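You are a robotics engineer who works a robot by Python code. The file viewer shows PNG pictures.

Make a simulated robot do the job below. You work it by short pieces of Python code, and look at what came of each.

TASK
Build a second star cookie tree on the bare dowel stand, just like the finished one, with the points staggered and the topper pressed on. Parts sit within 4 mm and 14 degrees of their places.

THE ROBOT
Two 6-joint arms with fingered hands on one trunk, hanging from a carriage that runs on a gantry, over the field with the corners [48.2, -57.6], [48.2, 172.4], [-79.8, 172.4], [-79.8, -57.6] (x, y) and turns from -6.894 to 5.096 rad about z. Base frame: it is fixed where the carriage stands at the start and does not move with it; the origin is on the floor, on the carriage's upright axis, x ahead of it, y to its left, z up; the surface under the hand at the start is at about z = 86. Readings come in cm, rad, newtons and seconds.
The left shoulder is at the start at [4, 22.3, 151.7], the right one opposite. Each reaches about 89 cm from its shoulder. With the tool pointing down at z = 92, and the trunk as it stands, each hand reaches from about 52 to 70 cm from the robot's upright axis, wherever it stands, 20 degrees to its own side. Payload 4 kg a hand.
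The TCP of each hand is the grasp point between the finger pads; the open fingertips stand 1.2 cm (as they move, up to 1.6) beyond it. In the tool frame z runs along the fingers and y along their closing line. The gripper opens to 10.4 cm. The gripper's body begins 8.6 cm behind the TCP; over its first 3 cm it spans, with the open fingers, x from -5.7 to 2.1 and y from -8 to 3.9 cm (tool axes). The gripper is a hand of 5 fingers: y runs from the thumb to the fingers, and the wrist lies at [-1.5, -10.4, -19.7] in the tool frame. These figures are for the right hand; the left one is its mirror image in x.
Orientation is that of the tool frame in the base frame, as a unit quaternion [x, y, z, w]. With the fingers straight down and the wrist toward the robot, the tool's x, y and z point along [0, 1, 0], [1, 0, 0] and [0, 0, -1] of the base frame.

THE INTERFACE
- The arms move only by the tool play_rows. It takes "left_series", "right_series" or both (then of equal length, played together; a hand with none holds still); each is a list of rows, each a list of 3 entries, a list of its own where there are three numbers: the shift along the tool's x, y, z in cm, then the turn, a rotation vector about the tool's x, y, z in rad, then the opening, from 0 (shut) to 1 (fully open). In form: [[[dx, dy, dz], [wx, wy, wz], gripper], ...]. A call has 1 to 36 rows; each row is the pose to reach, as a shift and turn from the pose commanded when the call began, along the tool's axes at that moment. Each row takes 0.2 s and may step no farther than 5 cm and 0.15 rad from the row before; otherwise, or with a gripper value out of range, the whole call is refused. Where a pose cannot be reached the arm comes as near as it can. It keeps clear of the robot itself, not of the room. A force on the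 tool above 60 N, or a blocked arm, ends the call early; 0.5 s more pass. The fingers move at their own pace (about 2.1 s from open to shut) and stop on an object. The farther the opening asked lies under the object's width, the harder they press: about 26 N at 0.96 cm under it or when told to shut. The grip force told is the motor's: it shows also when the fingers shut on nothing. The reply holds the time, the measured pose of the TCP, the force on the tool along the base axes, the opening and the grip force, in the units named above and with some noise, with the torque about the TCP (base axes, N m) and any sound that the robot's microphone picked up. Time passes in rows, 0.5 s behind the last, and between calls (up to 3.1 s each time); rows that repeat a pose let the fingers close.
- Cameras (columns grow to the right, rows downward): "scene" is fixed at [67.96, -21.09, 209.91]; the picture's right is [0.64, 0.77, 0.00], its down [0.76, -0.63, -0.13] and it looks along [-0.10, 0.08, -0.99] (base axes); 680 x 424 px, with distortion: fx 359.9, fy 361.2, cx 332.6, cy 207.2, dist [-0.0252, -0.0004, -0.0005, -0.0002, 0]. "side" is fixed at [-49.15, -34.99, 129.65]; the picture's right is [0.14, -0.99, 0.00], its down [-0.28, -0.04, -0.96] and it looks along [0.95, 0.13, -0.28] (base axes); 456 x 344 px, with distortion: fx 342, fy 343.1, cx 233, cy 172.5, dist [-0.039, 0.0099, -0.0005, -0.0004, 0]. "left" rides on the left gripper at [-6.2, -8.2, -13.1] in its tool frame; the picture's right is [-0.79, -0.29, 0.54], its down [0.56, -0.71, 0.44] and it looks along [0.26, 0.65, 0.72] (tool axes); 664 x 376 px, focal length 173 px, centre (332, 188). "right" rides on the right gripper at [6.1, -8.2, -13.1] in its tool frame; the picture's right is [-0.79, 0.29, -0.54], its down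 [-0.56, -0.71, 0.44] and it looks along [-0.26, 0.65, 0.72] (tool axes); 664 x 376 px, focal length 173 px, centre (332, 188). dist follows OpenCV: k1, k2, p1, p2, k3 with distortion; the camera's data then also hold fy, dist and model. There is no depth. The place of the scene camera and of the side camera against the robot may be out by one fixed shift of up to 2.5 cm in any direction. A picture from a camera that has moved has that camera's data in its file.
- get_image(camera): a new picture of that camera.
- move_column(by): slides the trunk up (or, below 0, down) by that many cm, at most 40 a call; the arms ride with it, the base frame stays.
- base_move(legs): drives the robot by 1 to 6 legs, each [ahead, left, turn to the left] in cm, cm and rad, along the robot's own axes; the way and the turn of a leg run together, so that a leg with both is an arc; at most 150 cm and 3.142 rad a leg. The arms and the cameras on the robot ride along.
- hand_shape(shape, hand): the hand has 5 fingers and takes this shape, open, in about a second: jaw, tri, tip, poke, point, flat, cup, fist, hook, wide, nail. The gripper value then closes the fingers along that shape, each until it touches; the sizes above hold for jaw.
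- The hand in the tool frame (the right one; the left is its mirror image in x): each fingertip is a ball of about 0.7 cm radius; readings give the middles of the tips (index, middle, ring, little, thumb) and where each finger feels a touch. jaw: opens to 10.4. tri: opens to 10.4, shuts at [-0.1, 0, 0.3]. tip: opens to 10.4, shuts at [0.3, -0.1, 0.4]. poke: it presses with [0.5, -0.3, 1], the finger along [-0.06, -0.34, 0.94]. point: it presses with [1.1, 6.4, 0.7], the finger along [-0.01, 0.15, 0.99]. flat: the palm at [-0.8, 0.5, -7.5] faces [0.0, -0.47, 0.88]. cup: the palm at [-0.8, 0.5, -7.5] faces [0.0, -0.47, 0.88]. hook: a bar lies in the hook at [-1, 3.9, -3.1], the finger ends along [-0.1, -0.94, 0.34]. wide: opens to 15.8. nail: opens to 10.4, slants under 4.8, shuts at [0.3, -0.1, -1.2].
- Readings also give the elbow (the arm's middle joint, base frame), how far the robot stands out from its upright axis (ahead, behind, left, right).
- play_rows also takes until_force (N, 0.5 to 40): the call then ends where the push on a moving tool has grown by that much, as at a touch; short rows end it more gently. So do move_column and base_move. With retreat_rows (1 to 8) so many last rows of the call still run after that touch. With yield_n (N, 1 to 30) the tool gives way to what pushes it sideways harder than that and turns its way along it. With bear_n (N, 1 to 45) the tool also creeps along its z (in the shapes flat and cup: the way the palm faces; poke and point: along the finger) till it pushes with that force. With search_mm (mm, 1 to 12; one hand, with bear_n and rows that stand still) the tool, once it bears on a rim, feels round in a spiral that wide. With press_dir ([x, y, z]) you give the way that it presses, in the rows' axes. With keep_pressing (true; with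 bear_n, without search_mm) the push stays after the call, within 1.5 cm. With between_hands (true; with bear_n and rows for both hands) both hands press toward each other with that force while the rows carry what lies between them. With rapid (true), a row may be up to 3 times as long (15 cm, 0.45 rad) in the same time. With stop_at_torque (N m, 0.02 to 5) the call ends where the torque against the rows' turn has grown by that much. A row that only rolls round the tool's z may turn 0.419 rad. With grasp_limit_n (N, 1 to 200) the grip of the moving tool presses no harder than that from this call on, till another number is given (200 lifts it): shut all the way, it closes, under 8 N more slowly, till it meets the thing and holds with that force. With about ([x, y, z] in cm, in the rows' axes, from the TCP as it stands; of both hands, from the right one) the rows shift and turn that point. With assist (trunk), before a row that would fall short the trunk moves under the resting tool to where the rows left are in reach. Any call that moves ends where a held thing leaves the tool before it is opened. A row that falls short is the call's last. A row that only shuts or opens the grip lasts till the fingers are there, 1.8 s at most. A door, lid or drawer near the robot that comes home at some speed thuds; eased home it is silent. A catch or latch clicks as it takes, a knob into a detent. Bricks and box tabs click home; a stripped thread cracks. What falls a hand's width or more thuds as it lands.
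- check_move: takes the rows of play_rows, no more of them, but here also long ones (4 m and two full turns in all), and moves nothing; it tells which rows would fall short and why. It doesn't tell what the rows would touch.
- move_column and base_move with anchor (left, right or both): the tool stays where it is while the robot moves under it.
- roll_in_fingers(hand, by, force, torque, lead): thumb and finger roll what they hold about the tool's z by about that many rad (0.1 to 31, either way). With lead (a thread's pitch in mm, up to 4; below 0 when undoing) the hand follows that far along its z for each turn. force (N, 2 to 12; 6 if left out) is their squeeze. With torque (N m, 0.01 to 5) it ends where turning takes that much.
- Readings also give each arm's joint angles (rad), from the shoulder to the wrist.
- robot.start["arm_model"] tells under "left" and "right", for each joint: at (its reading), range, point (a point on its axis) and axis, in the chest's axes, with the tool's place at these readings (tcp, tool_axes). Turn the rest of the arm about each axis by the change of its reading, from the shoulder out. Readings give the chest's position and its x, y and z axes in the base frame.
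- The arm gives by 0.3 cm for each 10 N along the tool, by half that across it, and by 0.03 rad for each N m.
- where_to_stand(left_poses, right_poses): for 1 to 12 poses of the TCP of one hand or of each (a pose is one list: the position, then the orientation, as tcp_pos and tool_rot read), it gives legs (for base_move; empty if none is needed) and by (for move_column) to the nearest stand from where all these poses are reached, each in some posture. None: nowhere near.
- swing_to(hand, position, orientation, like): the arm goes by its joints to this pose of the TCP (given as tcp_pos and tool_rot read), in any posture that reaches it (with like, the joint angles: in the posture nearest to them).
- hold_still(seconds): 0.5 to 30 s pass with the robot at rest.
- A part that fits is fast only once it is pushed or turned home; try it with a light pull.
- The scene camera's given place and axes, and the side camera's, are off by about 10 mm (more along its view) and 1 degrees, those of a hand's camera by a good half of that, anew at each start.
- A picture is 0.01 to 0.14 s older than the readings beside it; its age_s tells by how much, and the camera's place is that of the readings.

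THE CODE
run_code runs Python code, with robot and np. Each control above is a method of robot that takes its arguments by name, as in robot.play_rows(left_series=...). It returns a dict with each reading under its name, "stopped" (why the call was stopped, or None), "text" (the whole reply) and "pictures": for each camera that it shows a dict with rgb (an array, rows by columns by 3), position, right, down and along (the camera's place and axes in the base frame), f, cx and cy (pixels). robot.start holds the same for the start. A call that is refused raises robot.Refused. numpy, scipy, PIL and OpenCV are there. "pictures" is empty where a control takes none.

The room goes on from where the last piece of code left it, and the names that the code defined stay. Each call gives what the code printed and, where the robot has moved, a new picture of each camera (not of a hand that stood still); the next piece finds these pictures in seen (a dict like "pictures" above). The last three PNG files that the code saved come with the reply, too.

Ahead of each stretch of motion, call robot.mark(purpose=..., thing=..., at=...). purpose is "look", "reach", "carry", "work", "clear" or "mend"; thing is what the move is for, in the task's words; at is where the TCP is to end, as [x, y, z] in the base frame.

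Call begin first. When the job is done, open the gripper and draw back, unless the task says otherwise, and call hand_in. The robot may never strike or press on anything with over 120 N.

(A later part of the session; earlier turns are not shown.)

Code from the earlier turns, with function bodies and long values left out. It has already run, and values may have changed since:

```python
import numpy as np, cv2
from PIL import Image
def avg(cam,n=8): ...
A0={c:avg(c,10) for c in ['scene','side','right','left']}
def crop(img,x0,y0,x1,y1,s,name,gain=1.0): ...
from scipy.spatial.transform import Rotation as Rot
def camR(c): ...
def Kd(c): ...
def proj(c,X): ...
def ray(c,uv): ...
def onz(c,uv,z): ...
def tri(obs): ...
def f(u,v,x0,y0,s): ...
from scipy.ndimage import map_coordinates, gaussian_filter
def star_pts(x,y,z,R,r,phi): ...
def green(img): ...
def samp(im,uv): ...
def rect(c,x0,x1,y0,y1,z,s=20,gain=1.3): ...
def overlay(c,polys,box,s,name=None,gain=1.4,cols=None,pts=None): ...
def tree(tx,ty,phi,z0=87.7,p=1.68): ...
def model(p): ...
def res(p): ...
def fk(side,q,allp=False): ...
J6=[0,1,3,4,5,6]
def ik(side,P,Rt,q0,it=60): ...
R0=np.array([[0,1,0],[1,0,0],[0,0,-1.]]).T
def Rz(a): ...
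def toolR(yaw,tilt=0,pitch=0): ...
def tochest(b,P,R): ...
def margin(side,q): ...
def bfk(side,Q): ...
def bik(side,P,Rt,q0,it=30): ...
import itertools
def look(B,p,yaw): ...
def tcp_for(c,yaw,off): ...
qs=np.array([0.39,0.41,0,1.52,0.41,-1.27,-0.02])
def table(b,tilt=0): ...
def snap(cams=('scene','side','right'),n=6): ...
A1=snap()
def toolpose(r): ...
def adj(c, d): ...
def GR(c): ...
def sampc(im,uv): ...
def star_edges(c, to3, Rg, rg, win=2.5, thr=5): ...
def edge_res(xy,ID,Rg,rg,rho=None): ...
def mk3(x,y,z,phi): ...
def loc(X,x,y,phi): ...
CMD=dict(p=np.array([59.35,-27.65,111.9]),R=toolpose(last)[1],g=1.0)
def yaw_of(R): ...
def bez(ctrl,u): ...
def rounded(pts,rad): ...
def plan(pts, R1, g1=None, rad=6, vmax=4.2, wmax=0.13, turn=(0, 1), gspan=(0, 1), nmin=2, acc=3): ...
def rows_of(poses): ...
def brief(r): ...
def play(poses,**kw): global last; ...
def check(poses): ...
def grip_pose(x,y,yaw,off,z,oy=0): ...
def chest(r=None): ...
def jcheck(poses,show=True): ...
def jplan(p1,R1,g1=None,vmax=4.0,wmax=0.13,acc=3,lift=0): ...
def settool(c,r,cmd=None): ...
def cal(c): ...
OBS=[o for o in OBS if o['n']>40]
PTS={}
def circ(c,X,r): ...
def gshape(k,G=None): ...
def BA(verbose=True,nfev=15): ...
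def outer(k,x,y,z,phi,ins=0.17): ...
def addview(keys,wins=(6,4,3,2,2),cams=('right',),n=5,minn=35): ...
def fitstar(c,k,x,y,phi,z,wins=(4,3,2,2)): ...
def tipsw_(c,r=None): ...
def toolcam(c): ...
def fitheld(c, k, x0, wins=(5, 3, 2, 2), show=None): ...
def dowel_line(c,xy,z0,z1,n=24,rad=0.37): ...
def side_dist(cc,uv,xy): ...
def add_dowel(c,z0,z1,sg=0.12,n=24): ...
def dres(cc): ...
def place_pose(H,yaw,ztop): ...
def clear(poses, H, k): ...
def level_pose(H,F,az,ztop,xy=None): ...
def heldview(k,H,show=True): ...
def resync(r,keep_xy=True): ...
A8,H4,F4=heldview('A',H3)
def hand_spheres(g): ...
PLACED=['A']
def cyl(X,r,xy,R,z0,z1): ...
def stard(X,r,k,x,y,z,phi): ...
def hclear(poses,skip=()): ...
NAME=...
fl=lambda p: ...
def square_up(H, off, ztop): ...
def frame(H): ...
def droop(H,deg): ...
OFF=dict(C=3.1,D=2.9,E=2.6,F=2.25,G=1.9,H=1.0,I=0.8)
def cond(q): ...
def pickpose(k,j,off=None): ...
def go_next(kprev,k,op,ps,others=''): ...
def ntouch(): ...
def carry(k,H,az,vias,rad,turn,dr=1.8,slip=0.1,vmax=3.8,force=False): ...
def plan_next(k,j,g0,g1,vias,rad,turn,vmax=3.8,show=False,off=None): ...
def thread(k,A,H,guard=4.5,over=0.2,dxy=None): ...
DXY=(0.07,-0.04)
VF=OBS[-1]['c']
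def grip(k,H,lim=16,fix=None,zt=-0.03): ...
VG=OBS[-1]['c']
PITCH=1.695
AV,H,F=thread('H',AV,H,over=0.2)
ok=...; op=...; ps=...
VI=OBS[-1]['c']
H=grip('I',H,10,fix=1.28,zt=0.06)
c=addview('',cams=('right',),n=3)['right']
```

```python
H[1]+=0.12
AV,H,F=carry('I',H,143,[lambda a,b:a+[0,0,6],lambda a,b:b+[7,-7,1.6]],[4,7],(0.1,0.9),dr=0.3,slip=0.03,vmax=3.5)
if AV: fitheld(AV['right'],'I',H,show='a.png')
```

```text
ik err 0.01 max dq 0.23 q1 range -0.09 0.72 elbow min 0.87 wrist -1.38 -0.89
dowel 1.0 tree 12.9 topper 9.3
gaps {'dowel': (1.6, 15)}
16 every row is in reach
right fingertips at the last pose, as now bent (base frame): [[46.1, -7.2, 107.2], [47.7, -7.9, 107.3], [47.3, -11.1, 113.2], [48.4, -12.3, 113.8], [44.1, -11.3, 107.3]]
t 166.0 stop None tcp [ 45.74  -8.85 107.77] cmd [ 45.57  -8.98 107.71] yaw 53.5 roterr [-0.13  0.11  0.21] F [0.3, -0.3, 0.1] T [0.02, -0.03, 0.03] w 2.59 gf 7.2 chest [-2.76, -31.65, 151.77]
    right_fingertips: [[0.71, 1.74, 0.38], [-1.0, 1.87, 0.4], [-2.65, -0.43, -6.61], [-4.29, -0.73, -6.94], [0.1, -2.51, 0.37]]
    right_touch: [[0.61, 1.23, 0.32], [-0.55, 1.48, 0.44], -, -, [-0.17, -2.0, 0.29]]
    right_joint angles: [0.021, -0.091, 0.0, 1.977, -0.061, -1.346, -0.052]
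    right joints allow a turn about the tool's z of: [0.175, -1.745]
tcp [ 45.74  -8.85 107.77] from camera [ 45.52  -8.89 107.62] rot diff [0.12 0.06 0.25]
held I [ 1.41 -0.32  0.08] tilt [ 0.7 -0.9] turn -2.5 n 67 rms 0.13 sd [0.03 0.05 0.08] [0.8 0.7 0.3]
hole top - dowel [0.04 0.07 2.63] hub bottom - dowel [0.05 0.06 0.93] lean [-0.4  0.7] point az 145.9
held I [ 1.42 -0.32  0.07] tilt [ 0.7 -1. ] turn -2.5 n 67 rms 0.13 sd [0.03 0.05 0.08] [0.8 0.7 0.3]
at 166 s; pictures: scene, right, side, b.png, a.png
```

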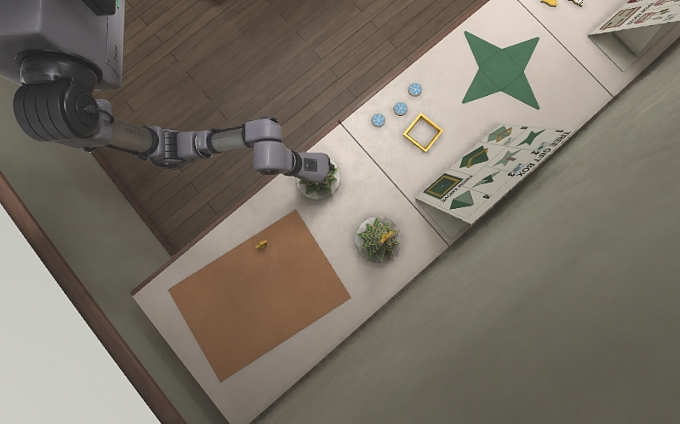

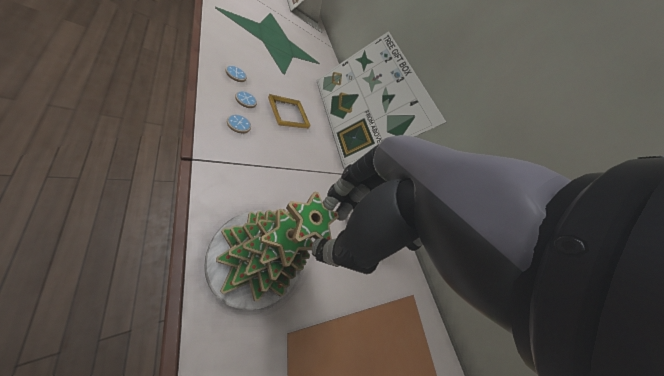

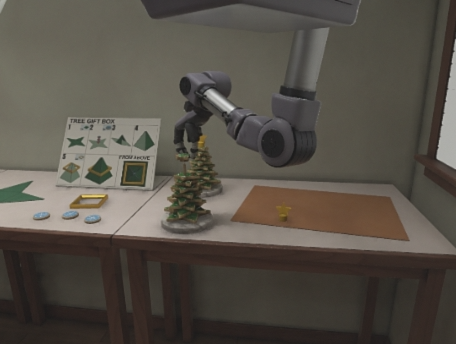

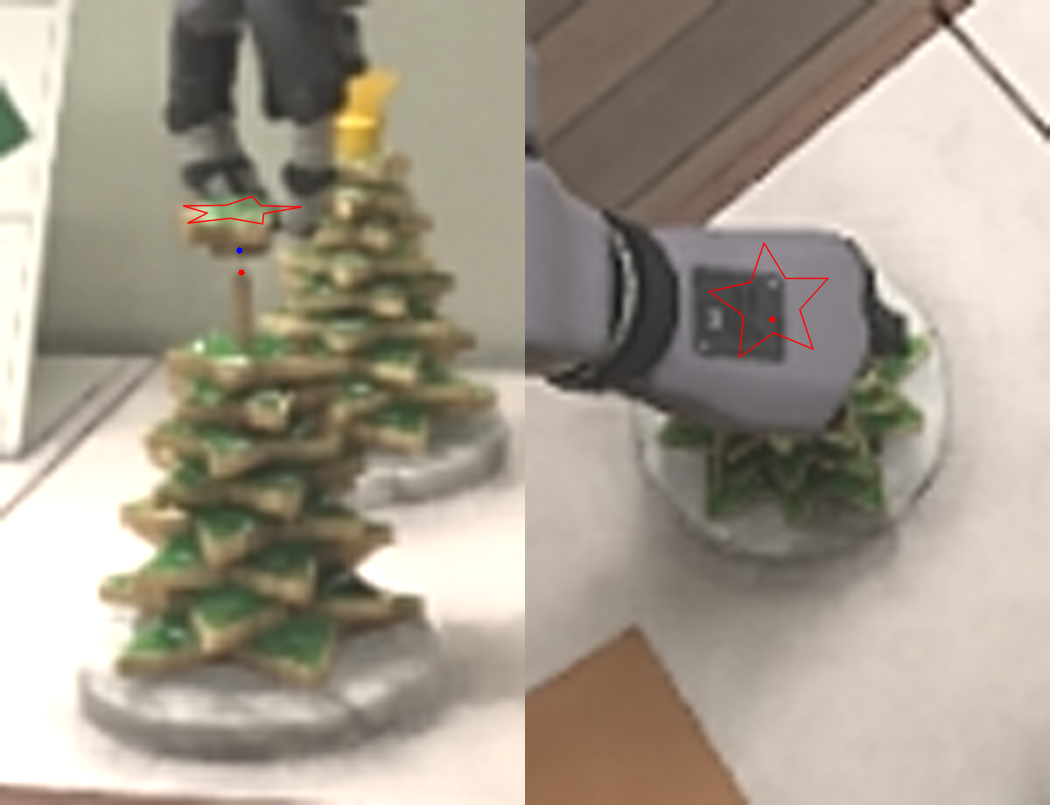

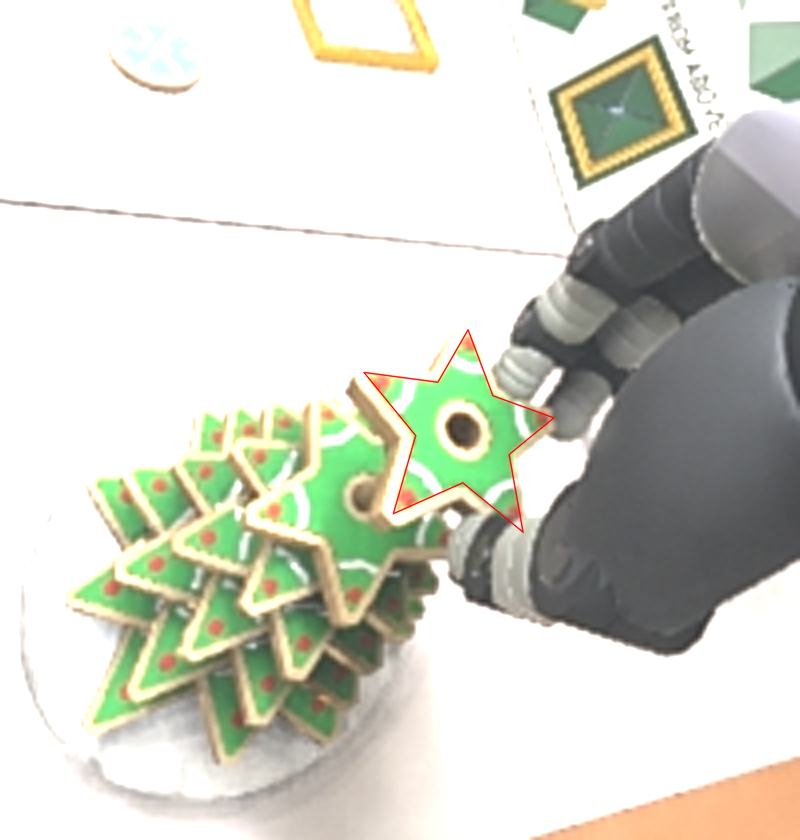

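```python
def thread(k,A,H,guard=4.5,over=0.2,dxy=None,dyaw=0):
    dxy=DXY if dxy is None else dxy
    i='ABCDEFGHI'.index(k); c=A['right']; F=frame(H); hbt=H[:3]-1.7*F[:,2]
    up=c['tR']@F[:,2]; dR=Rz(np.radians(dyaw))@Rot.from_rotvec(np.cross(up,[0,0,1])).as_matrix()
    Rn=dR@CMD['R']; Ra=dR@c['tR']
    err=c['tp']-CMD['p']; exp=0.35*err[:2]+0.65*np.array([0.08,0.0])
    p=CMD['p']+(c['tR']-Ra)@hbt; p[:2]=PTS['dow'][:2]+dxy-(Ra@hbt)[:2]-exp
    D=(p+err+Ra@H[:3])[2]-(89.83+PITCH*i)+over; print('shift',(p-CMD['p']).round(2),'down',D.round(2))
    ds=[0.25,0.55,0.9,1.3]; n=max(1,int(np.ceil((D-0.8-1.3)/0.5))); n=min(n,27)
    ds+=list(np.linspace(1.3,D-0.8,n+1)[1:])+list(np.linspace(D-0.8,D,4)[1:])
    ps=[(p-[0,0,d],Rn,0.0) for d in ds]
    r=play(ps,until_force=guard)
    if r['stopped']: resync(r)
    return heldview(k,H)
AV,H,F=thread('I',AV,H,guard=3.5,dyaw=-2.5)
```

```text
shift [-0.01 -0.1  -0.02] down 4.43
t 169.2 stop stopped in row 12 (right hand): the force on the tool changed by as much as was asked; the commanded pose now lies on the row's line, as far along as the tool got tcp [ 45.72  -9.03 103.44] cmd [ 45.57  -9.08 103.26] yaw 51.0 roterr [-0.26 -0.05  0.18] F [-1.2, 0.2, 0.7] T [-0.01, 0.01, -0.01] w 2.69 gf 9.0 chest [-2.76, -31.64, 151.76]
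    right_fingertips: [[0.71, 1.74, 0.38], [-1.0, 1.85, 0.29], [-2.65, -0.43, -6.61], [-4.29, -0.73, -6.94], [0.1, -2.51, 0.37]]
    right_touch: [[0.58, 1.32, 0.4], [-0.62, 1.53, 0.35], -, -, [-0.04, -1.91, 0.27]]
    right_joint angles: [-0.021, -0.087, 0.0, 1.876, -0.079, -1.192, 0.002]
    right joints allow a turn about the tool's z of: [0.349, -1.92]
    stopped in row 12 (right hand): the force on the tool changed by as much as was asked; the commanded pose now lies on the row's line, as far along as the tool got
tcp [ 45.72  -9.03 103.44] from camera [ 45.79  -8.99 103.43] rot diff [ 0.01  0.12 -0.02]
held I [ 1.4  -0.32  0.02] tilt [0.5 0.1] turn -3.2 n 59 rms 0.13 sd [0.03 0.05 0.08] [0.9 0.7 0.4]
hole top - dowel [ 0.2  -0.02 -1.56] hub bottom - dowel [ 0.18 -0.   -3.26] lean [ 0.5 -0.6] point az 144.2
at 169 s; pictures: scene, right, side, b.png
```

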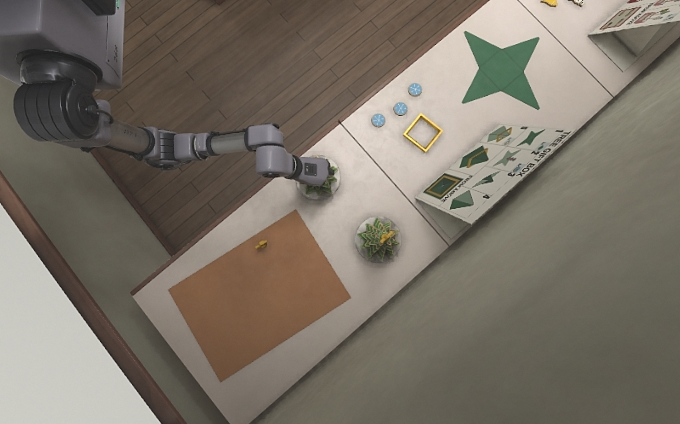

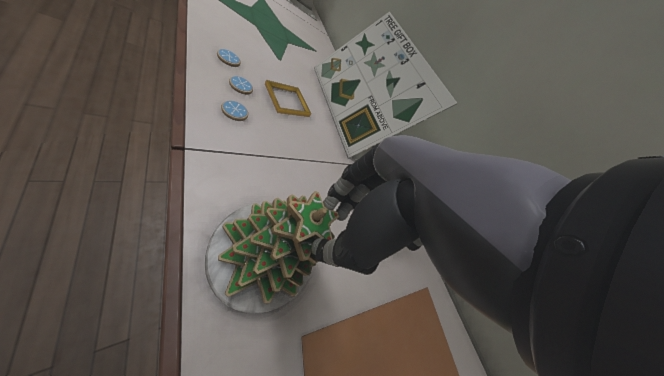

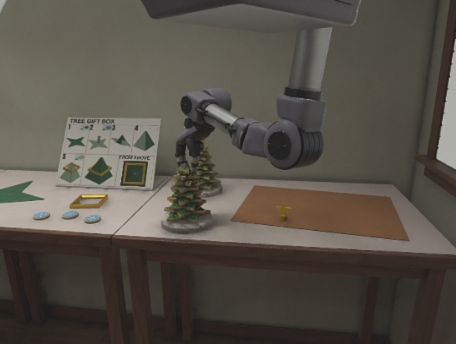

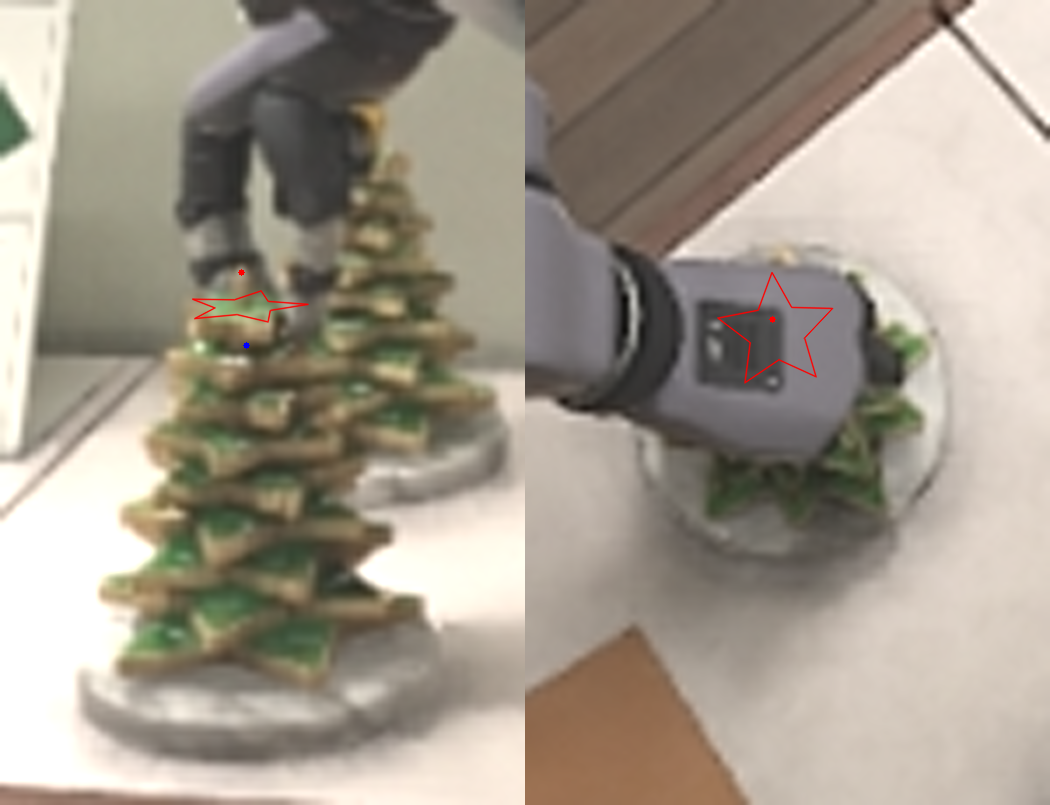

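```python
crop(VG['f32'],25,105,160,225,8,'a.png',2.6)
crop(VF['f32'],125,260,265,376,8,'b.png',2.6)
a=crop(VI['f32'],480,5,580,85,6,'x.png',2.4); b=crop(A8['right']['f32'],535,75,635,155,6,'x.png',2.0); c_=crop(A1['right']['f32'],160,296,260,376,6,'x.png',2.0); d_=crop(A0['right']['f32'],200,160,300,240,6,'x.png',2.0)
Image.fromarray(np.vstack([np.hstack([a,b]),np.hstack([c_,d_])])).save('c.png')
```

```text
at 169 s; pictures: b.png, x.png, c.png
```

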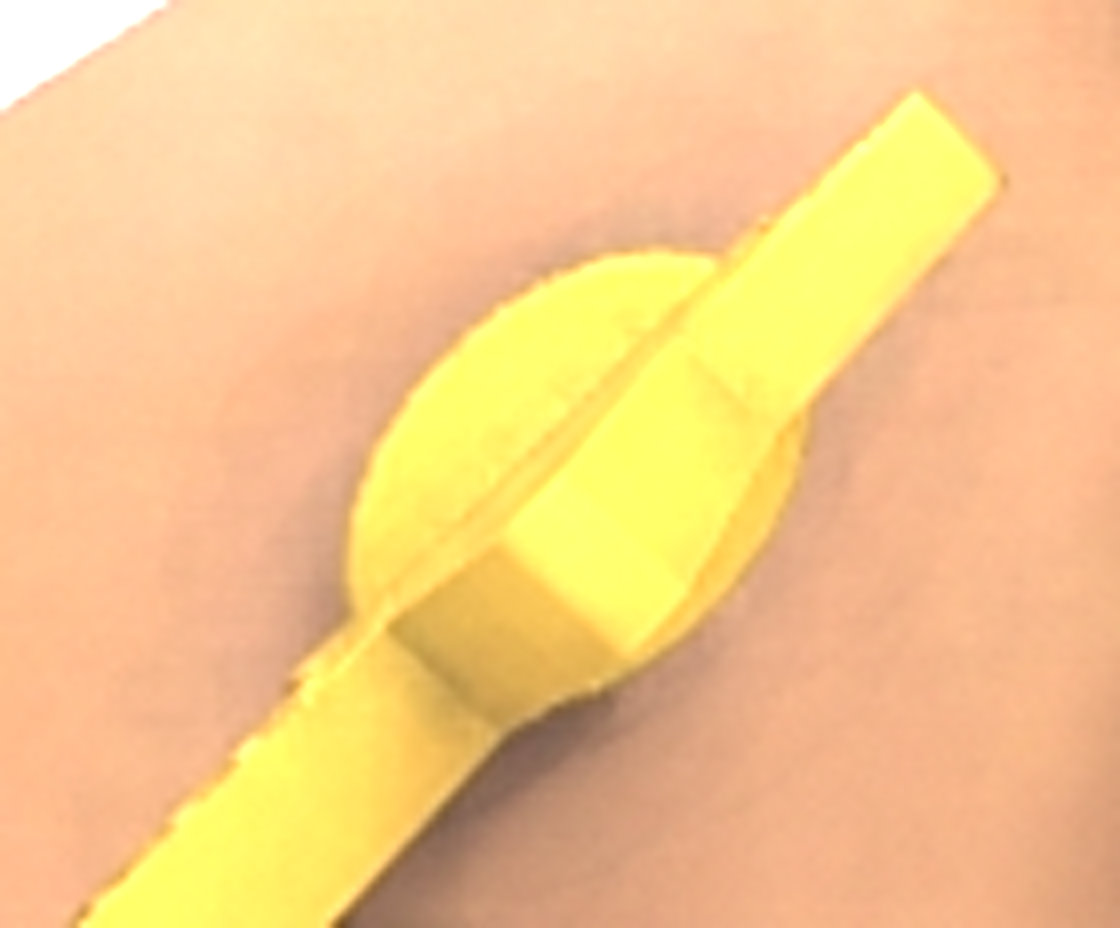

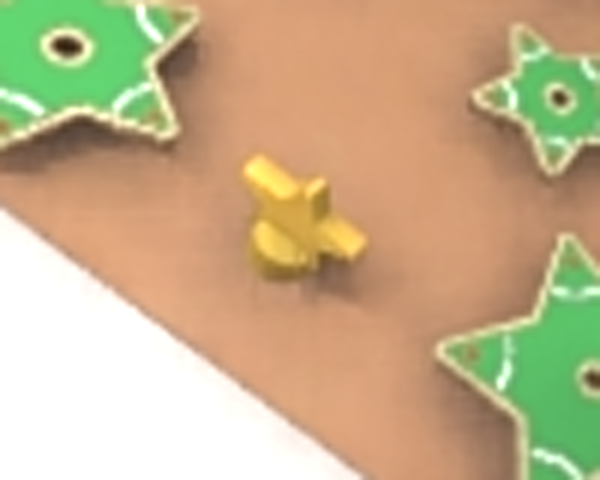

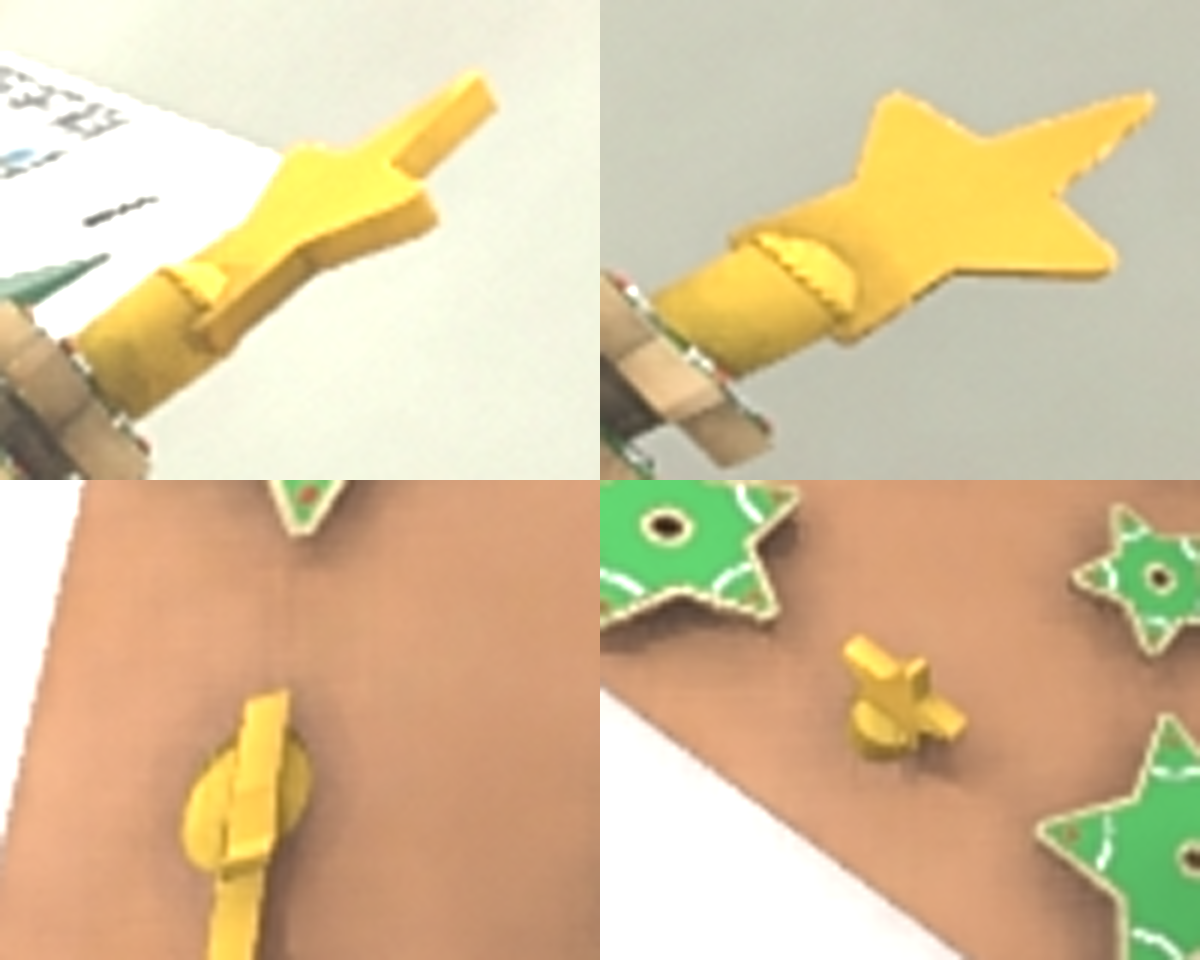

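```python
def topper_parts(sh):
    rc,hc,zs,R,r,t,w=sh; a=np.linspace(0,2*np.pi,28,endpoint=False)
    parts=[np.vstack([np.c_[rc*np.cos(a),rc*np.sin(a),np.full(28,z)] for z in (0,hc)])]
    for j in range(5):
        th=j*2*np.pi/5; u=np.array([np.sin(th),np.cos(th)]); v=np.array([u[1],-u[0]]); c36,s36=np.cos(np.pi/5),np.sin(np.pi/5)
        q=np.array([[0,0],r*(c36*u+s36*v),R*u+w*v,R*u-w*v,r*(c36*u-s36*v)])
        parts.append(np.vstack([np.c_[np.full(5,x),q[:,0],zs+q[:,1]] for x in (-t/2,t/2)]))
    return parts
def ymask(c,box):
    x0,y0,x1,y1=box; im=c['f32'][y0:y1,x0:x1]; q=im[...,2]/(im[...,:2].mean(-1)+3); rg=im[...,0]/(im[...,1]+1)
    return np.clip((0.52-q)/0.2,0,1)*np.clip((rg-0.85)/0.15,0,1)
def render(cc,parts,P,R,box,ss=6):
    x0,y0,x1,y1=box; m=np.zeros(((y1-y0)*ss,(x1-x0)*ss),np.uint8)
    for X in parts:
        uv=(proj(cc,P+X@R.T)-[x0,y0]+0.5)*ss-0.5; h=cv2.convexHull(np.round(uv*16).astype(np.int32)); cv2.fillConvexPoly(m,h,255,cv2.LINE_AA,4)
    return cv2.resize(m.astype(np.float32)/255,None,fx=1/ss,fy=1/ss,interpolation=cv2.INTER_AREA)
TV=[(VG,(25,105,160,225),0),(VF,(125,260,265,376),0),(A1['right'],(180,322,225,376),0),(A0['right'],(232,178,268,214),0),(VI,(0,155,75,280),0),(VI,(496,10,570,68),1),(A8['right'],(550,82,635,140),1)]
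MS=[ymask(c,b) for c,b,j in TV]; CCs=[cal(c) for c,b,j in TV]
def tres(x,sig,ret=False):
    parts=topper_parts(x[:7]); out=[];ims=[]
    for (c,b,j),m,cc in zip(TV,MS,CCs):
        P=x[7+4*j:10+4*j]; mm=render(cc,parts,P,Rz(x[10+4*j]),b); ims.append(mm); out.append(gaussian_filter(mm-m,sig).ravel()*(1 if j==0 else 0.6))
    return ims if ret else np.concatenate(out+[[(x[9]-86.32)*20]])
x=np.array([1.0,1.8,3.5,2.4,1.15,0.6,0.15, 50.2,-37.7,86.32,-0.08, 73.9,-6.9,103.4,0.0])
def lm(fun,x,steps,it=8):
    lam=1e-3
    for _ in range(it):
        r=fun(x); J=np.array([(fun(x+np.eye(len(x))[i]*steps[i])-fun(x-np.eye(len(x))[i]*steps[i]))/(2*steps[i]) for i in range(len(x))]).T; Hs=J.T@J
        for _ in range(6):
            dx=-np.linalg.solve(Hs+lam*np.diag(np.diag(Hs))+1e-6*np.eye(len(x)),J.T@r)
            if (fun(x+dx)**2).sum()<(r**2).sum(): x=x+dx; lam/=3; break
            lam*=5
    return x
for sig in (4,2,1): x=lm(lambda x:tres(x,sig),x,np.full(15,0.02),6); print(sig,x.round(2),np.degrees(x[[10,14]]).round(1),(tres(x,1)**2).sum().round(1))
TX=x.copy(); ims=tres(x,1,True); tiles=[]
for (c,b,j),m,mm in zip(TV,MS,ims):
    t_=np.dstack([m,mm,mm])*255; s_=380/max(t_.shape[:2]); t_=cv2.resize(t_,None,fx=s_,fy=s_,interpolation=cv2.INTER_NEAREST); z=np.zeros((384,384,3),np.uint8); z[:t_.shape[0],:t_.shape[1]]=t_; tiles.append(z)
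tiles.append(tiles[0]*0); Image.fromarray(np.vstack([np.hstack(tiles[:4]),np.hstack(tiles[4:])])).save('a.png')
```

```text
4 [ 5.4000e-01  7.0000e-01  3.5400e+00  2.2400e+00  3.2000e-01  5.9000e-01
  3.0000e-02  4.9780e+01 -3.7830e+01  8.6390e+01 -1.6000e-01  7.4230e+01
 -6.6300e+00  1.0387e+02 -3.1000e-01] [ -9.1 -17.7] 3032.1
2 [ 5.1000e-01  0.0000e+00  3.6800e+00  2.2700e+00  4.1000e-01  6.3000e-01
  1.0000e-02  4.9760e+01 -3.7850e+01  8.6270e+01 -1.5000e-01  7.4200e+01
 -6.6500e+00  1.0346e+02 -2.5000e-01] [ -8.6 -14.5] 2646.5
1 [ 4.7000e-01 -1.0000e-02  3.7000e+00  2.2800e+00  5.0000e-01  6.3000e-01
  2.0000e-02  4.9760e+01 -3.7850e+01  8.6250e+01 -1.5000e-01  7.4210e+01
 -6.6400e+00  1.0341e+02 -1.7000e-01] [-8.4 -9.7] 2607.9
at 169 s; pictures: a.png
```

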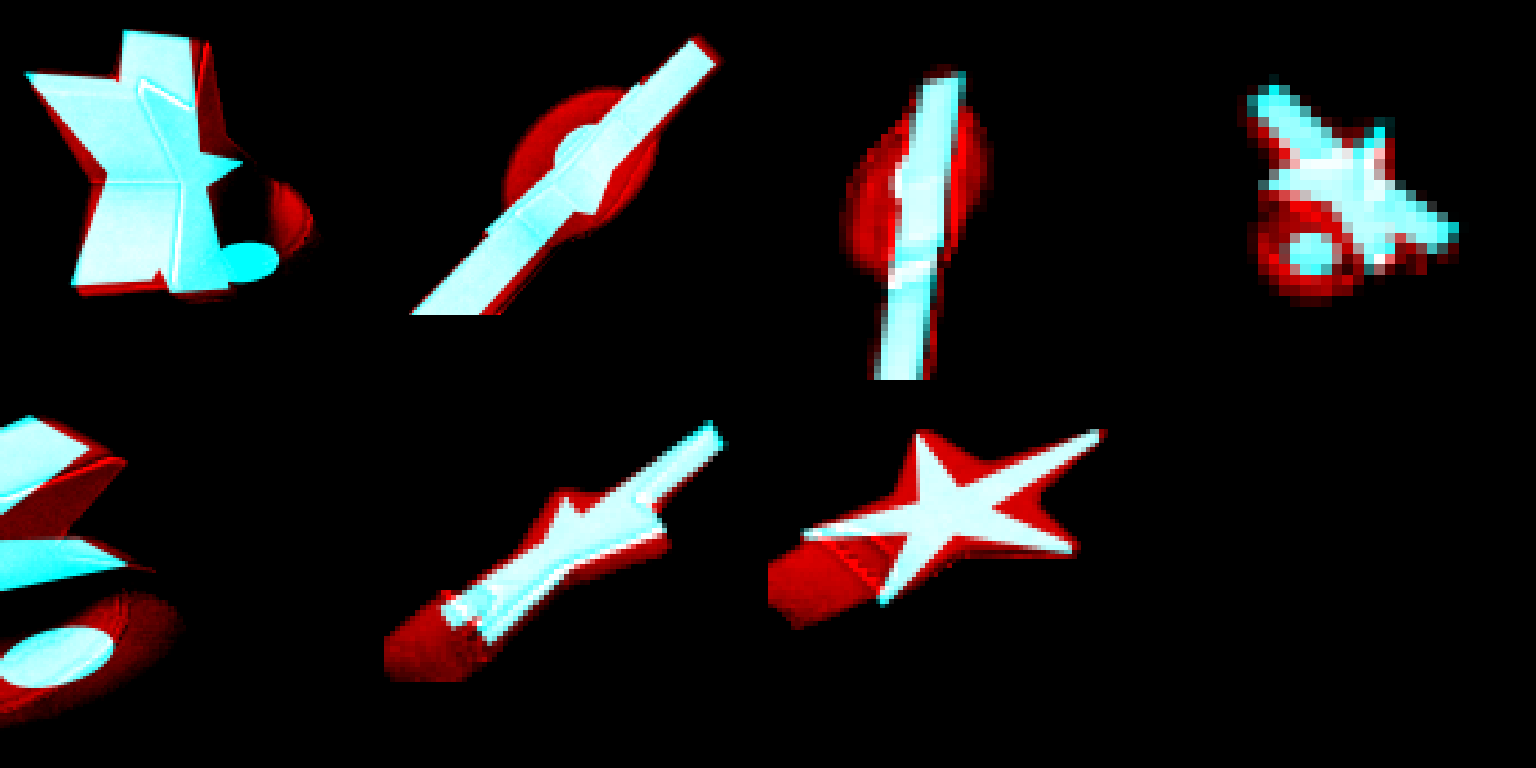

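```python
im=VG['f32']
for nm,(u,v) in dict(lit=(65,150),dark=(95,170),capdark=(112,200),cap=(128,190),mat=(140,150),shadow=(135,215)).items(): p=im[v,u]; print(nm,p.round(0),round(float((p[1]-p[2])/p[1]),2))
def ymask(c,box):
    x0,y0,x1,y1=box; im=gaussian_filter(c['f32'][y0:y1,x0:x1],(0.5,0.5,0)); q=(im[...,1]-im[...,2])/(im[...,1]-14).clip(8); rg=im[...,0]/(im[...,1]+1)
    return np.clip((q-0.44)/0.14,0,1)*(rg>1.0)
MS=[ymask(c,b) for c,b,j in TV]
def showfit(x):
    ims=tres(x,1,True); tiles=[]
    for (c,b,j),m,mm in zip(TV,MS,ims):
        t_=np.dstack([m,mm,mm])*255; s_=380/max(t_.shape[:2]); t_=cv2.resize(t_,None,fx=s_,fy=s_,interpolation=cv2.INTER_NEAREST); z=np.zeros((384,384,3),np.uint8); z[:t_.shape[0],:t_.shape[1]]=t_; tiles.append(z)
    tiles.append(tiles[0]*0); Image.fromarray(np.vstack([np.hstack(tiles[:4]),np.hstack(tiles[4:])])).save('a.png')
np.set_printoptions(suppress=True)
x=np.array([1.0,1.8,3.6,2.35,1.15,0.65,0.1, 49.78,-37.85,86.32,-0.15, 74.2,-6.64,103.4,0.0])
for sig in (2,1): x=lm(lambda x:tres(x,sig),x,np.full(15,0.02),6); print(sig,x.round(2),np.degrees(x[[10,14]]).round(1),(tres(x,1)**2).sum().round(1))
TX=x.copy(); showfit(x)
```

```text
lit [96. 75. 35.] 0.53
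dark [74. 52. 29.] 0.44
capdark [40. 32. 24.] 0.25
cap [103.  86.  42.] 0.51
mat [114.  84.  63.] 0.25
shadow [50. 40. 34.] 0.15
2 [  1.11   1.95   3.15   2.34   1.13   0.79   0.07  49.81 -37.82  86.61
  -0.14  74.28  -6.64 103.94  -0.1 ] [-8.  -5.7] 1006.7
1 [  1.13   1.78   3.1    2.34   1.13   0.79   0.08  49.82 -37.82  86.66
  -0.14  74.28  -6.64 103.99  -0.1 ] [-8.1 -5.6] 997.7
at 169 s; pictures: a.png
```

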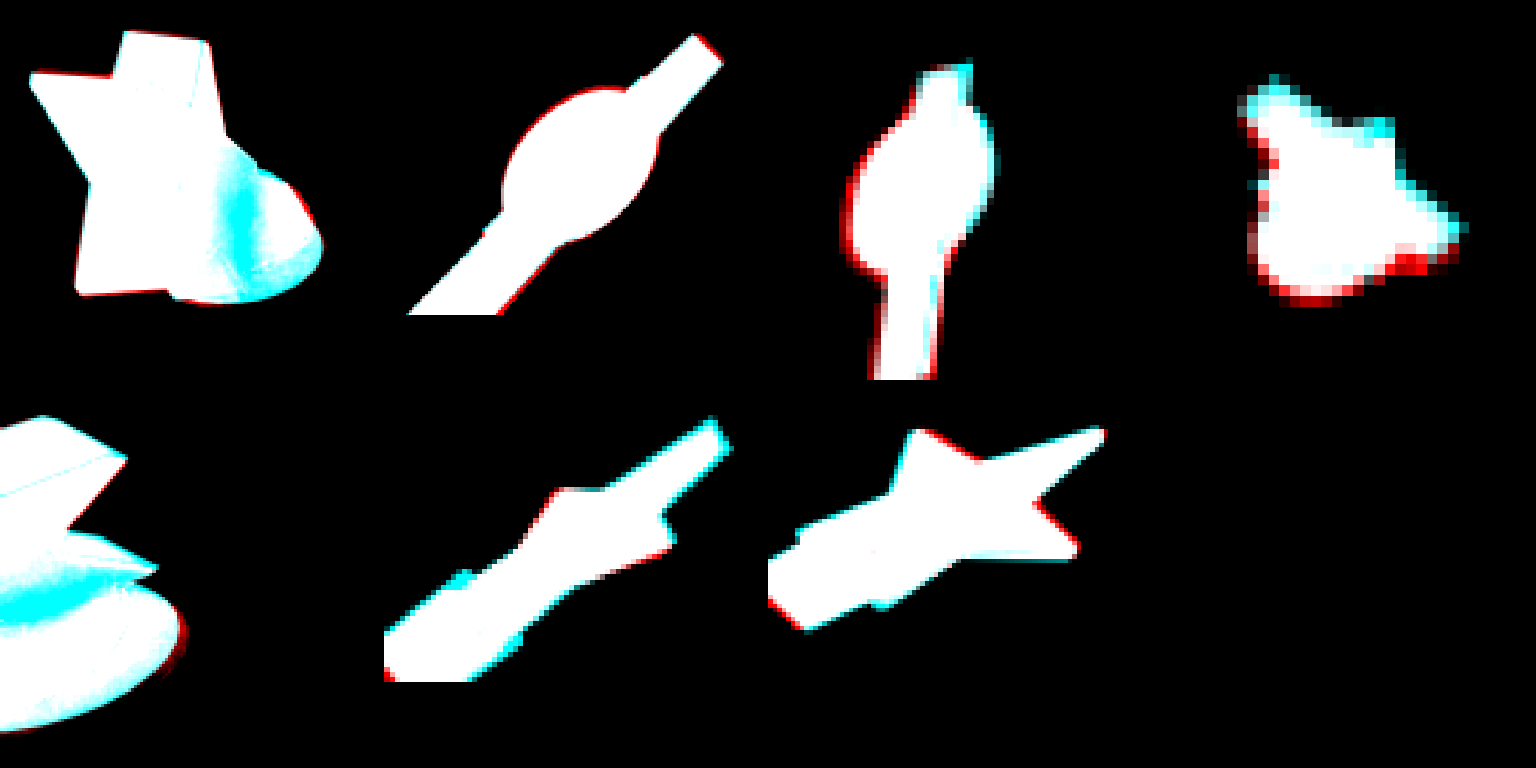

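```python
TOPPER=np.array([49.82,-37.82]); b0=chest()
B=np.array(list(itertools.product(np.arange(-30,12,1.5),np.arange(-40,15,1.5),np.arange(0.0,1.35,0.1))))
def solve_all(p,yaw):
    c_,s_=np.cos(B[:,2]),np.sin(B[:,2]); dx=p[0]-B[:,0]; dy=p[1]-B[:,1]
    P_=np.c_[c_*dx+s_*dy,-s_*dx+c_*dy,np.full(len(B),p[2]-151.76)]
    Rs_={round(h,2):Rz(-h)@toolR(yaw) for h in np.unique(B[:,2])}
    Q,e,mg=bik('right',P_,np.array([Rs_[round(h,2)] for h in B[:,2]]),qs,25)
    good=np.minimum.reduce([mg,Q[:,1]+0.2,1.2-Q[:,1],Q[:,3]-0.5,-Q[:,5]-0.25])
    return Q,np.where(e<0.1,good,-1)
res_=[solve_all(p,y) for p,y in (([49.8,-37.7,90.2],-8),([49.8,-37.7,97],-8),([44.3,-8.4,107.3],-3),([44.3,-8.4,112.5],-3))]
w=np.min([r_[1] for r_ in res_],0); wp=np.minimum(res_[2][1],res_[3][1])
cost=np.hypot(B[:,0]-b0[0],B[:,1]-b0[1])+25*np.abs(B[:,2]-b0[2])
for nm,ww in (('both',w),('place only',wp)):
    print(nm,ww.max().round(2))
    idx=np.where(ww>0.2)[0]
    for i in idx[np.argsort(cost[idx])][:6]: print(B[i].round(2),ww[i].round(2),cost[i].round(1),res_[0][0][i][J6].round(2),res_[3][0][i][J6].round(2))
for z in (90.2,97): q,e=ik('right',*tochest(b0,[49.8,-37.7,z],toolR(-8)),qs); print(q[J6].round(2),e,cond(q))
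```

```text
both 0.44
[ -7.5 -29.5   1.1] 0.21 9.8 [-0.68  0.55  1.61 -0.29 -0.89  1.79] [ 0.07  0.01  1.98 -0.58 -1.72  0.97]
[ -6.  -32.5   1.2] 0.22 10.5 [-0.75  0.53  1.65 -0.32 -0.94  1.9 ] [ 0.05  0.05  2.   -0.57 -1.78  1.06]
[ -7.5 -28.    1.1] 0.23 10.6 [-0.72  0.57  1.6  -0.3  -0.86  1.83] [ 0.03  0.04  2.02 -0.56 -1.73  0.97]
[ -9.  -31.    1.1] 0.23 10.9 [-0.62  0.55  1.58 -0.26 -0.91  1.74] [ 0.12  0.03  1.91 -0.56 -1.72  0.98]
[ -9.  -32.5   1.1] 0.2 10.9 [-0.58  0.52  1.58 -0.27 -0.93  1.71] [ 0.16  0.    1.86 -0.58 -1.7   0.98]
[ -6.  -34.    1.2] 0.23 11.1 [-0.7   0.51  1.65 -0.32 -0.97  1.87] [ 0.09  0.03  1.95 -0.59 -1.77  1.05]
place only 0.67
[ -4.5 -31.    1.2] 0.22 9.0 [-0.8   0.51  1.67 -0.36 -0.93  1.94] [-0.    0.02  2.06 -0.6  -1.78  1.04]
[ -7.5 -29.5   1.1] 0.21 9.8 [-0.68  0.55  1.61 -0.29 -0.89  1.79] [ 0.07  0.01  1.98 -0.58 -1.72  0.97]
[ -4.5 -29.5   1.2] 0.22 9.9 [-0.84  0.53  1.66 -0.37 -0.9   1.99] [-0.04  0.05  2.1  -0.58 -1.79  1.05]
[ -6.  -31.    1.2] 0.22 10.4 [-0.79  0.55  1.64 -0.33 -0.91  1.95] [ 0.01  0.08  2.04 -0.54 -1.79  1.07]
[ -6.  -32.5   1.2] 0.23 10.5 [-0.75  0.53  1.65 -0.32 -0.94  1.9 ] [ 0.05  0.05  2.   -0.57 -1.78  1.06]
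[ -7.5 -28.    1.1] 0.23 10.6 [-0.72  0.57  1.6  -0.3  -0.86  1.83] [ 0.03  0.04  2.02 -0.56 -1.73  0.97]
[-0.47  0.29  1.64 -0.43 -0.96  1.43] 0.006946537653612954 11.467174762545225
[-0.55  0.37  1.91 -0.33 -1.15  1.4 ] 0.006090442663221438 12.042649974716992
at 169 s; pictures: none, as the robot has not moved
```

```python
PLACED.append('I'); NAME['T']='topper'
pT,RT=grip_pose(TOPPER[0],TOPPER[1],-8.1,-0.1,90.2); pT=pT-[0.08,0,0]
p0=CMD['p'].copy(); op=[(p0+[0,0,0.05],CMD['R'].copy(),0.5)]; keep=dict(CMD); CMD['g']=0.5; CMD['p']=op[0][0]
ps=plan([p0+[0.2,-0.2,3.2],p0+[5,-12,2.5],pT+[0,0,8],pT],RT,g1=0.36,rad=[1.8,7,4],turn=(0.22,0.8),gspan=(0.3,0.75),vmax=3.4,acc=4); CMD.update(keep)
o=jcheck(ps); hclear(op+ps); c=check(op+ps)
if 'fall short' not in c['text'] and o[:,7].max()<0.36:
    robot.mark(purpose='clear',thing=NAME['I'],at=fl(op[0][0])); play(op)
    robot.mark(purpose='reach',thing='topper',at=fl(pT)); play(ps)
    AT=addview('',cams=('right','side','scene'),n=5)
    def topview(A,P,R,name='a.png',box=(265,165,385,285)):
        parts=[P+X@R.T for X in topper_parts(TSH)]
        polys=[parts[0][:28],parts[0][28:]]+[q[[1,2,3,4]] for q in parts[1:]]+[q[[6,7,8,9]] for q in parts[1:]]
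        a=overlay(cal(A['right']),polys,box,6,gain=2.2); u=proj(cal(A['side']),P)[0].astype(int)
        b=overlay(cal(A['side']),polys[:2]+polys[2:7],(u[0]-24,u[1]-45,u[0]+24,u[1]+15),12,gain=1.8)
        Image.fromarray(np.hstack([a,b])).save(name)
    TSH=np.array([1.13,2.12,3.44,2.34,1.13,0.79,0.08])
    topview(AT,np.array([*TOPPER,86.32]),Rz(np.radians(-8.1)))
```

```text
ik err 0.0 max dq 0.16 q1 range -0.09 0.36 elbow min 1.64 wrist -1.29 -0.96
gaps {'dowel': (1.9, 0), 'topper': (-1.0, 17), 'F*': (3.9, 0), 'G*': (2.4, 0), 'H*': (0.5, 0), 'I*': (0.7, 1)}
19 every row is in reach
right fingertips at the last pose, as now bent (base frame): [[51.8, -37.3, 89.8], [51.5, -38.9, 89.9], [49.1, -40.3, 96.8], [48.6, -41.9, 97.2], [47.4, -37.4, 89.9]]
t 170.9 stop None tcp [ 45.74  -9.04 103.41] cmd [ 45.57  -9.08 103.49] yaw 51.0 roterr [-0.19 -0.2   0.17] F [-0.8, -0.2, 0.2] T [-0.04, -0.01, 0.0] w 5.2 gf 0.0 chest [-2.76, -31.65, 151.76]
    right_fingertips: [[0.85, 3.28, 0.39], [-1.0, 3.28, 0.38], [-2.57, -0.75, -5.61], [-4.18, -0.88, -6.16], [0.0, -3.42, 0.27]]
    right_joint angles: [-0.021, -0.086, 0.0, 1.874, -0.079, -1.19, 0.002]
    right joints allow a turn about the tool's z of: [0.349, -1.92]
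t 174.8 stop None tcp [ 49.91 -37.61  90.13] cmd [ 49.75 -37.72  90.2 ] yaw -8.2 roterr [ 0.15 -0.17 -0.09] F [-0.2, -0.1, -0.8] T [-0.01, -0.02, -0.02] w 3.88 gf 0.0 chest [-2.76, -31.64, 151.77]
    right_fingertips: [[0.77, 2.55, 0.38], [-1.02, 2.63, 0.41], [-2.67, -0.74, -5.41], [-4.17, -0.97, -6.18], [-0.09, -2.62, 0.22]]
    right_joint angles: [-0.464, 0.288, 0.0, 1.635, -0.428, -0.96, 1.435]
    right joints allow a turn about the tool's z of: [1.92, -3.84]
tcp [ 49.91 -37.61  90.13] from camera [ 50.03 -37.57  89.94] rot diff [ 0.16 -0.09 -0.02]
at 175 s; pictures: scene, right, side, a.png
```

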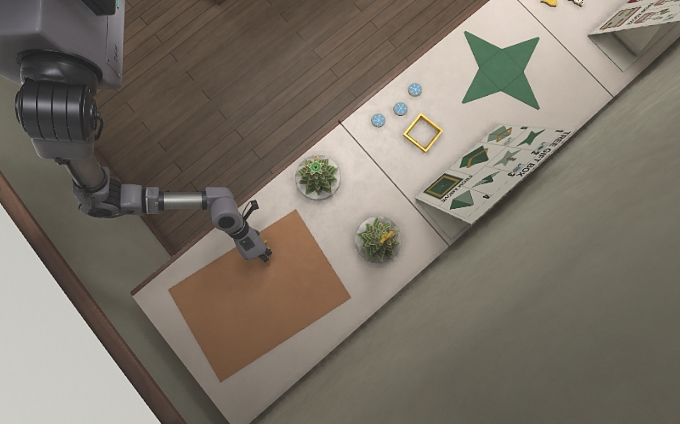

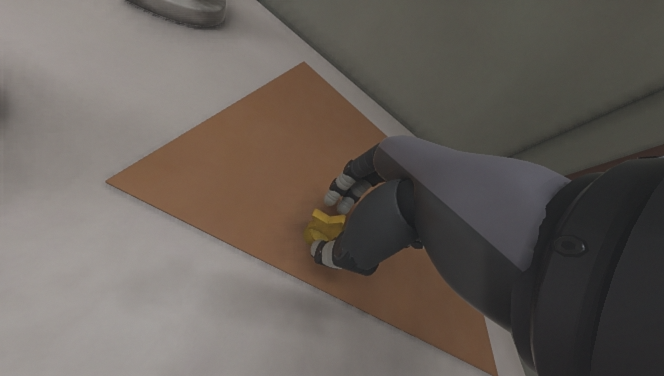

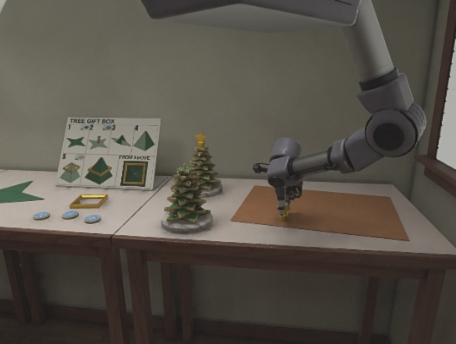

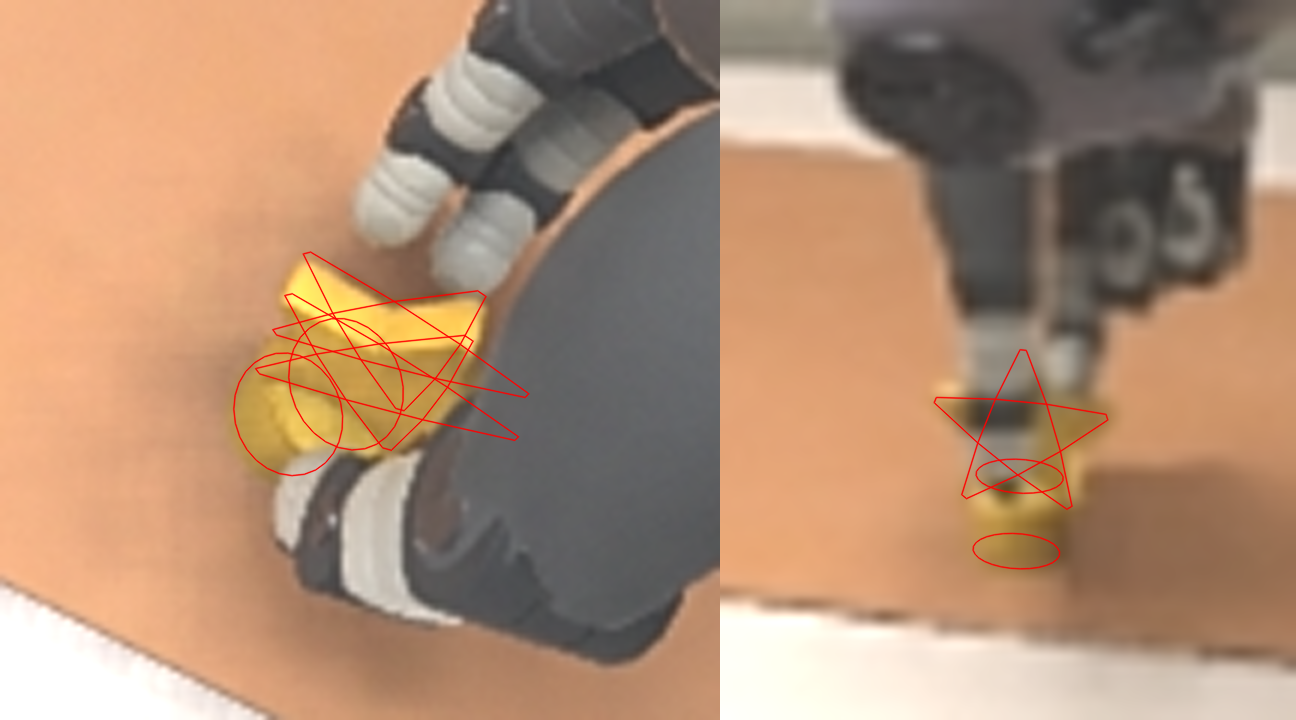

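```python
TBOX=(290,195,365,262)
def occl(c):
    x0,y0,x1,y1=TBOX; im=gaussian_filter(c['f32'][y0:y1,x0:x1],(0.5,0.5,0)); sat=(im[...,0]-im[...,2])/(im[...,0]-10).clip(5)
    m=(sat<0.3).astype(np.uint8); return cv2.dilate(m,np.ones((3,3),np.uint8))==0
def tframe(p): return Rot.from_rotvec([p[3],p[4],0]).as_matrix()@Rz(p[5])@R0.T   # topper axes in the tool frame
def fittop(c,p0,W,free=(0,1,2,3,4,5),pri=(0,0,0,0,0,0),name='a.png'):
    # p: star centre in the tool frame, tilts about tool x and y, turn about tool z
    cc=toolcam(c); m=ymask(c,TBOX); parts=[X-[0,0,TSH[2]] for X in topper_parts(TSH)]; p0=np.array(p0,float); free=list(free)
    def full(x): p=p0.copy(); p[free]=x; return p
    def res(x,sig=0.7):
        p=full(x); return np.r_[(gaussian_filter((render(cc,parts,p[:3],tframe(p),TBOX,8)-m)*W,sig)).ravel(),(p-p0)*pri]
    st=np.array([.02,.02,.02,.01,.01,.01])[free]; x=lm(lambda x:res(x,1.5),p0[free],st,5); x=lm(res,x,st,8); p=full(x)
    F=tframe(p); bot=p[:3]-TSH[2]*F[:,2]; print('centre',p[:3].round(2),'angles',np.degrees(p[3:]).round(1),'mouth',bot.round(2),'cost',(res(x)**2).sum().round(2))
    mm=render(cc,parts,p[:3],F,TBOX,8); t_=(np.dstack([m,mm,mm])*255*np.where(W,1,0.35)[...,None]+np.where(W,0,40)[...,None]).astype(np.uint8)
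    a=cv2.resize(t_,None,fx=8,fy=8,interpolation=cv2.INTER_NEAREST); b=crop(c['f32'],*TBOX,8,name,2.2); Image.fromarray(np.hstack([a,b])).save(name)
    return p
c=AT['right']; cen=c['tR'].T@(np.array([*TOPPER,89.76])-c['tp']); print(cen)
PT=fittop(c,[*cen,0,0,0],occl(c),free=(0,1,5))
PT2=fittop(c,[*cen,0,0,0],occl(c),name='b.png')
```

```text
[-0.2521076  -0.1184248   0.27288676]
centre [-0.26 -0.21  0.27] angles [ 0.  0. -2.] mouth [-0.26 -0.21  3.71] cost 22.98
centre [-0.06 -0.45 -0.3 ] angles [ 1.3 -1.  -7.2] mouth [-0.12 -0.53  3.14] cost 17.24
at 175 s; pictures: a.png, b.png
```

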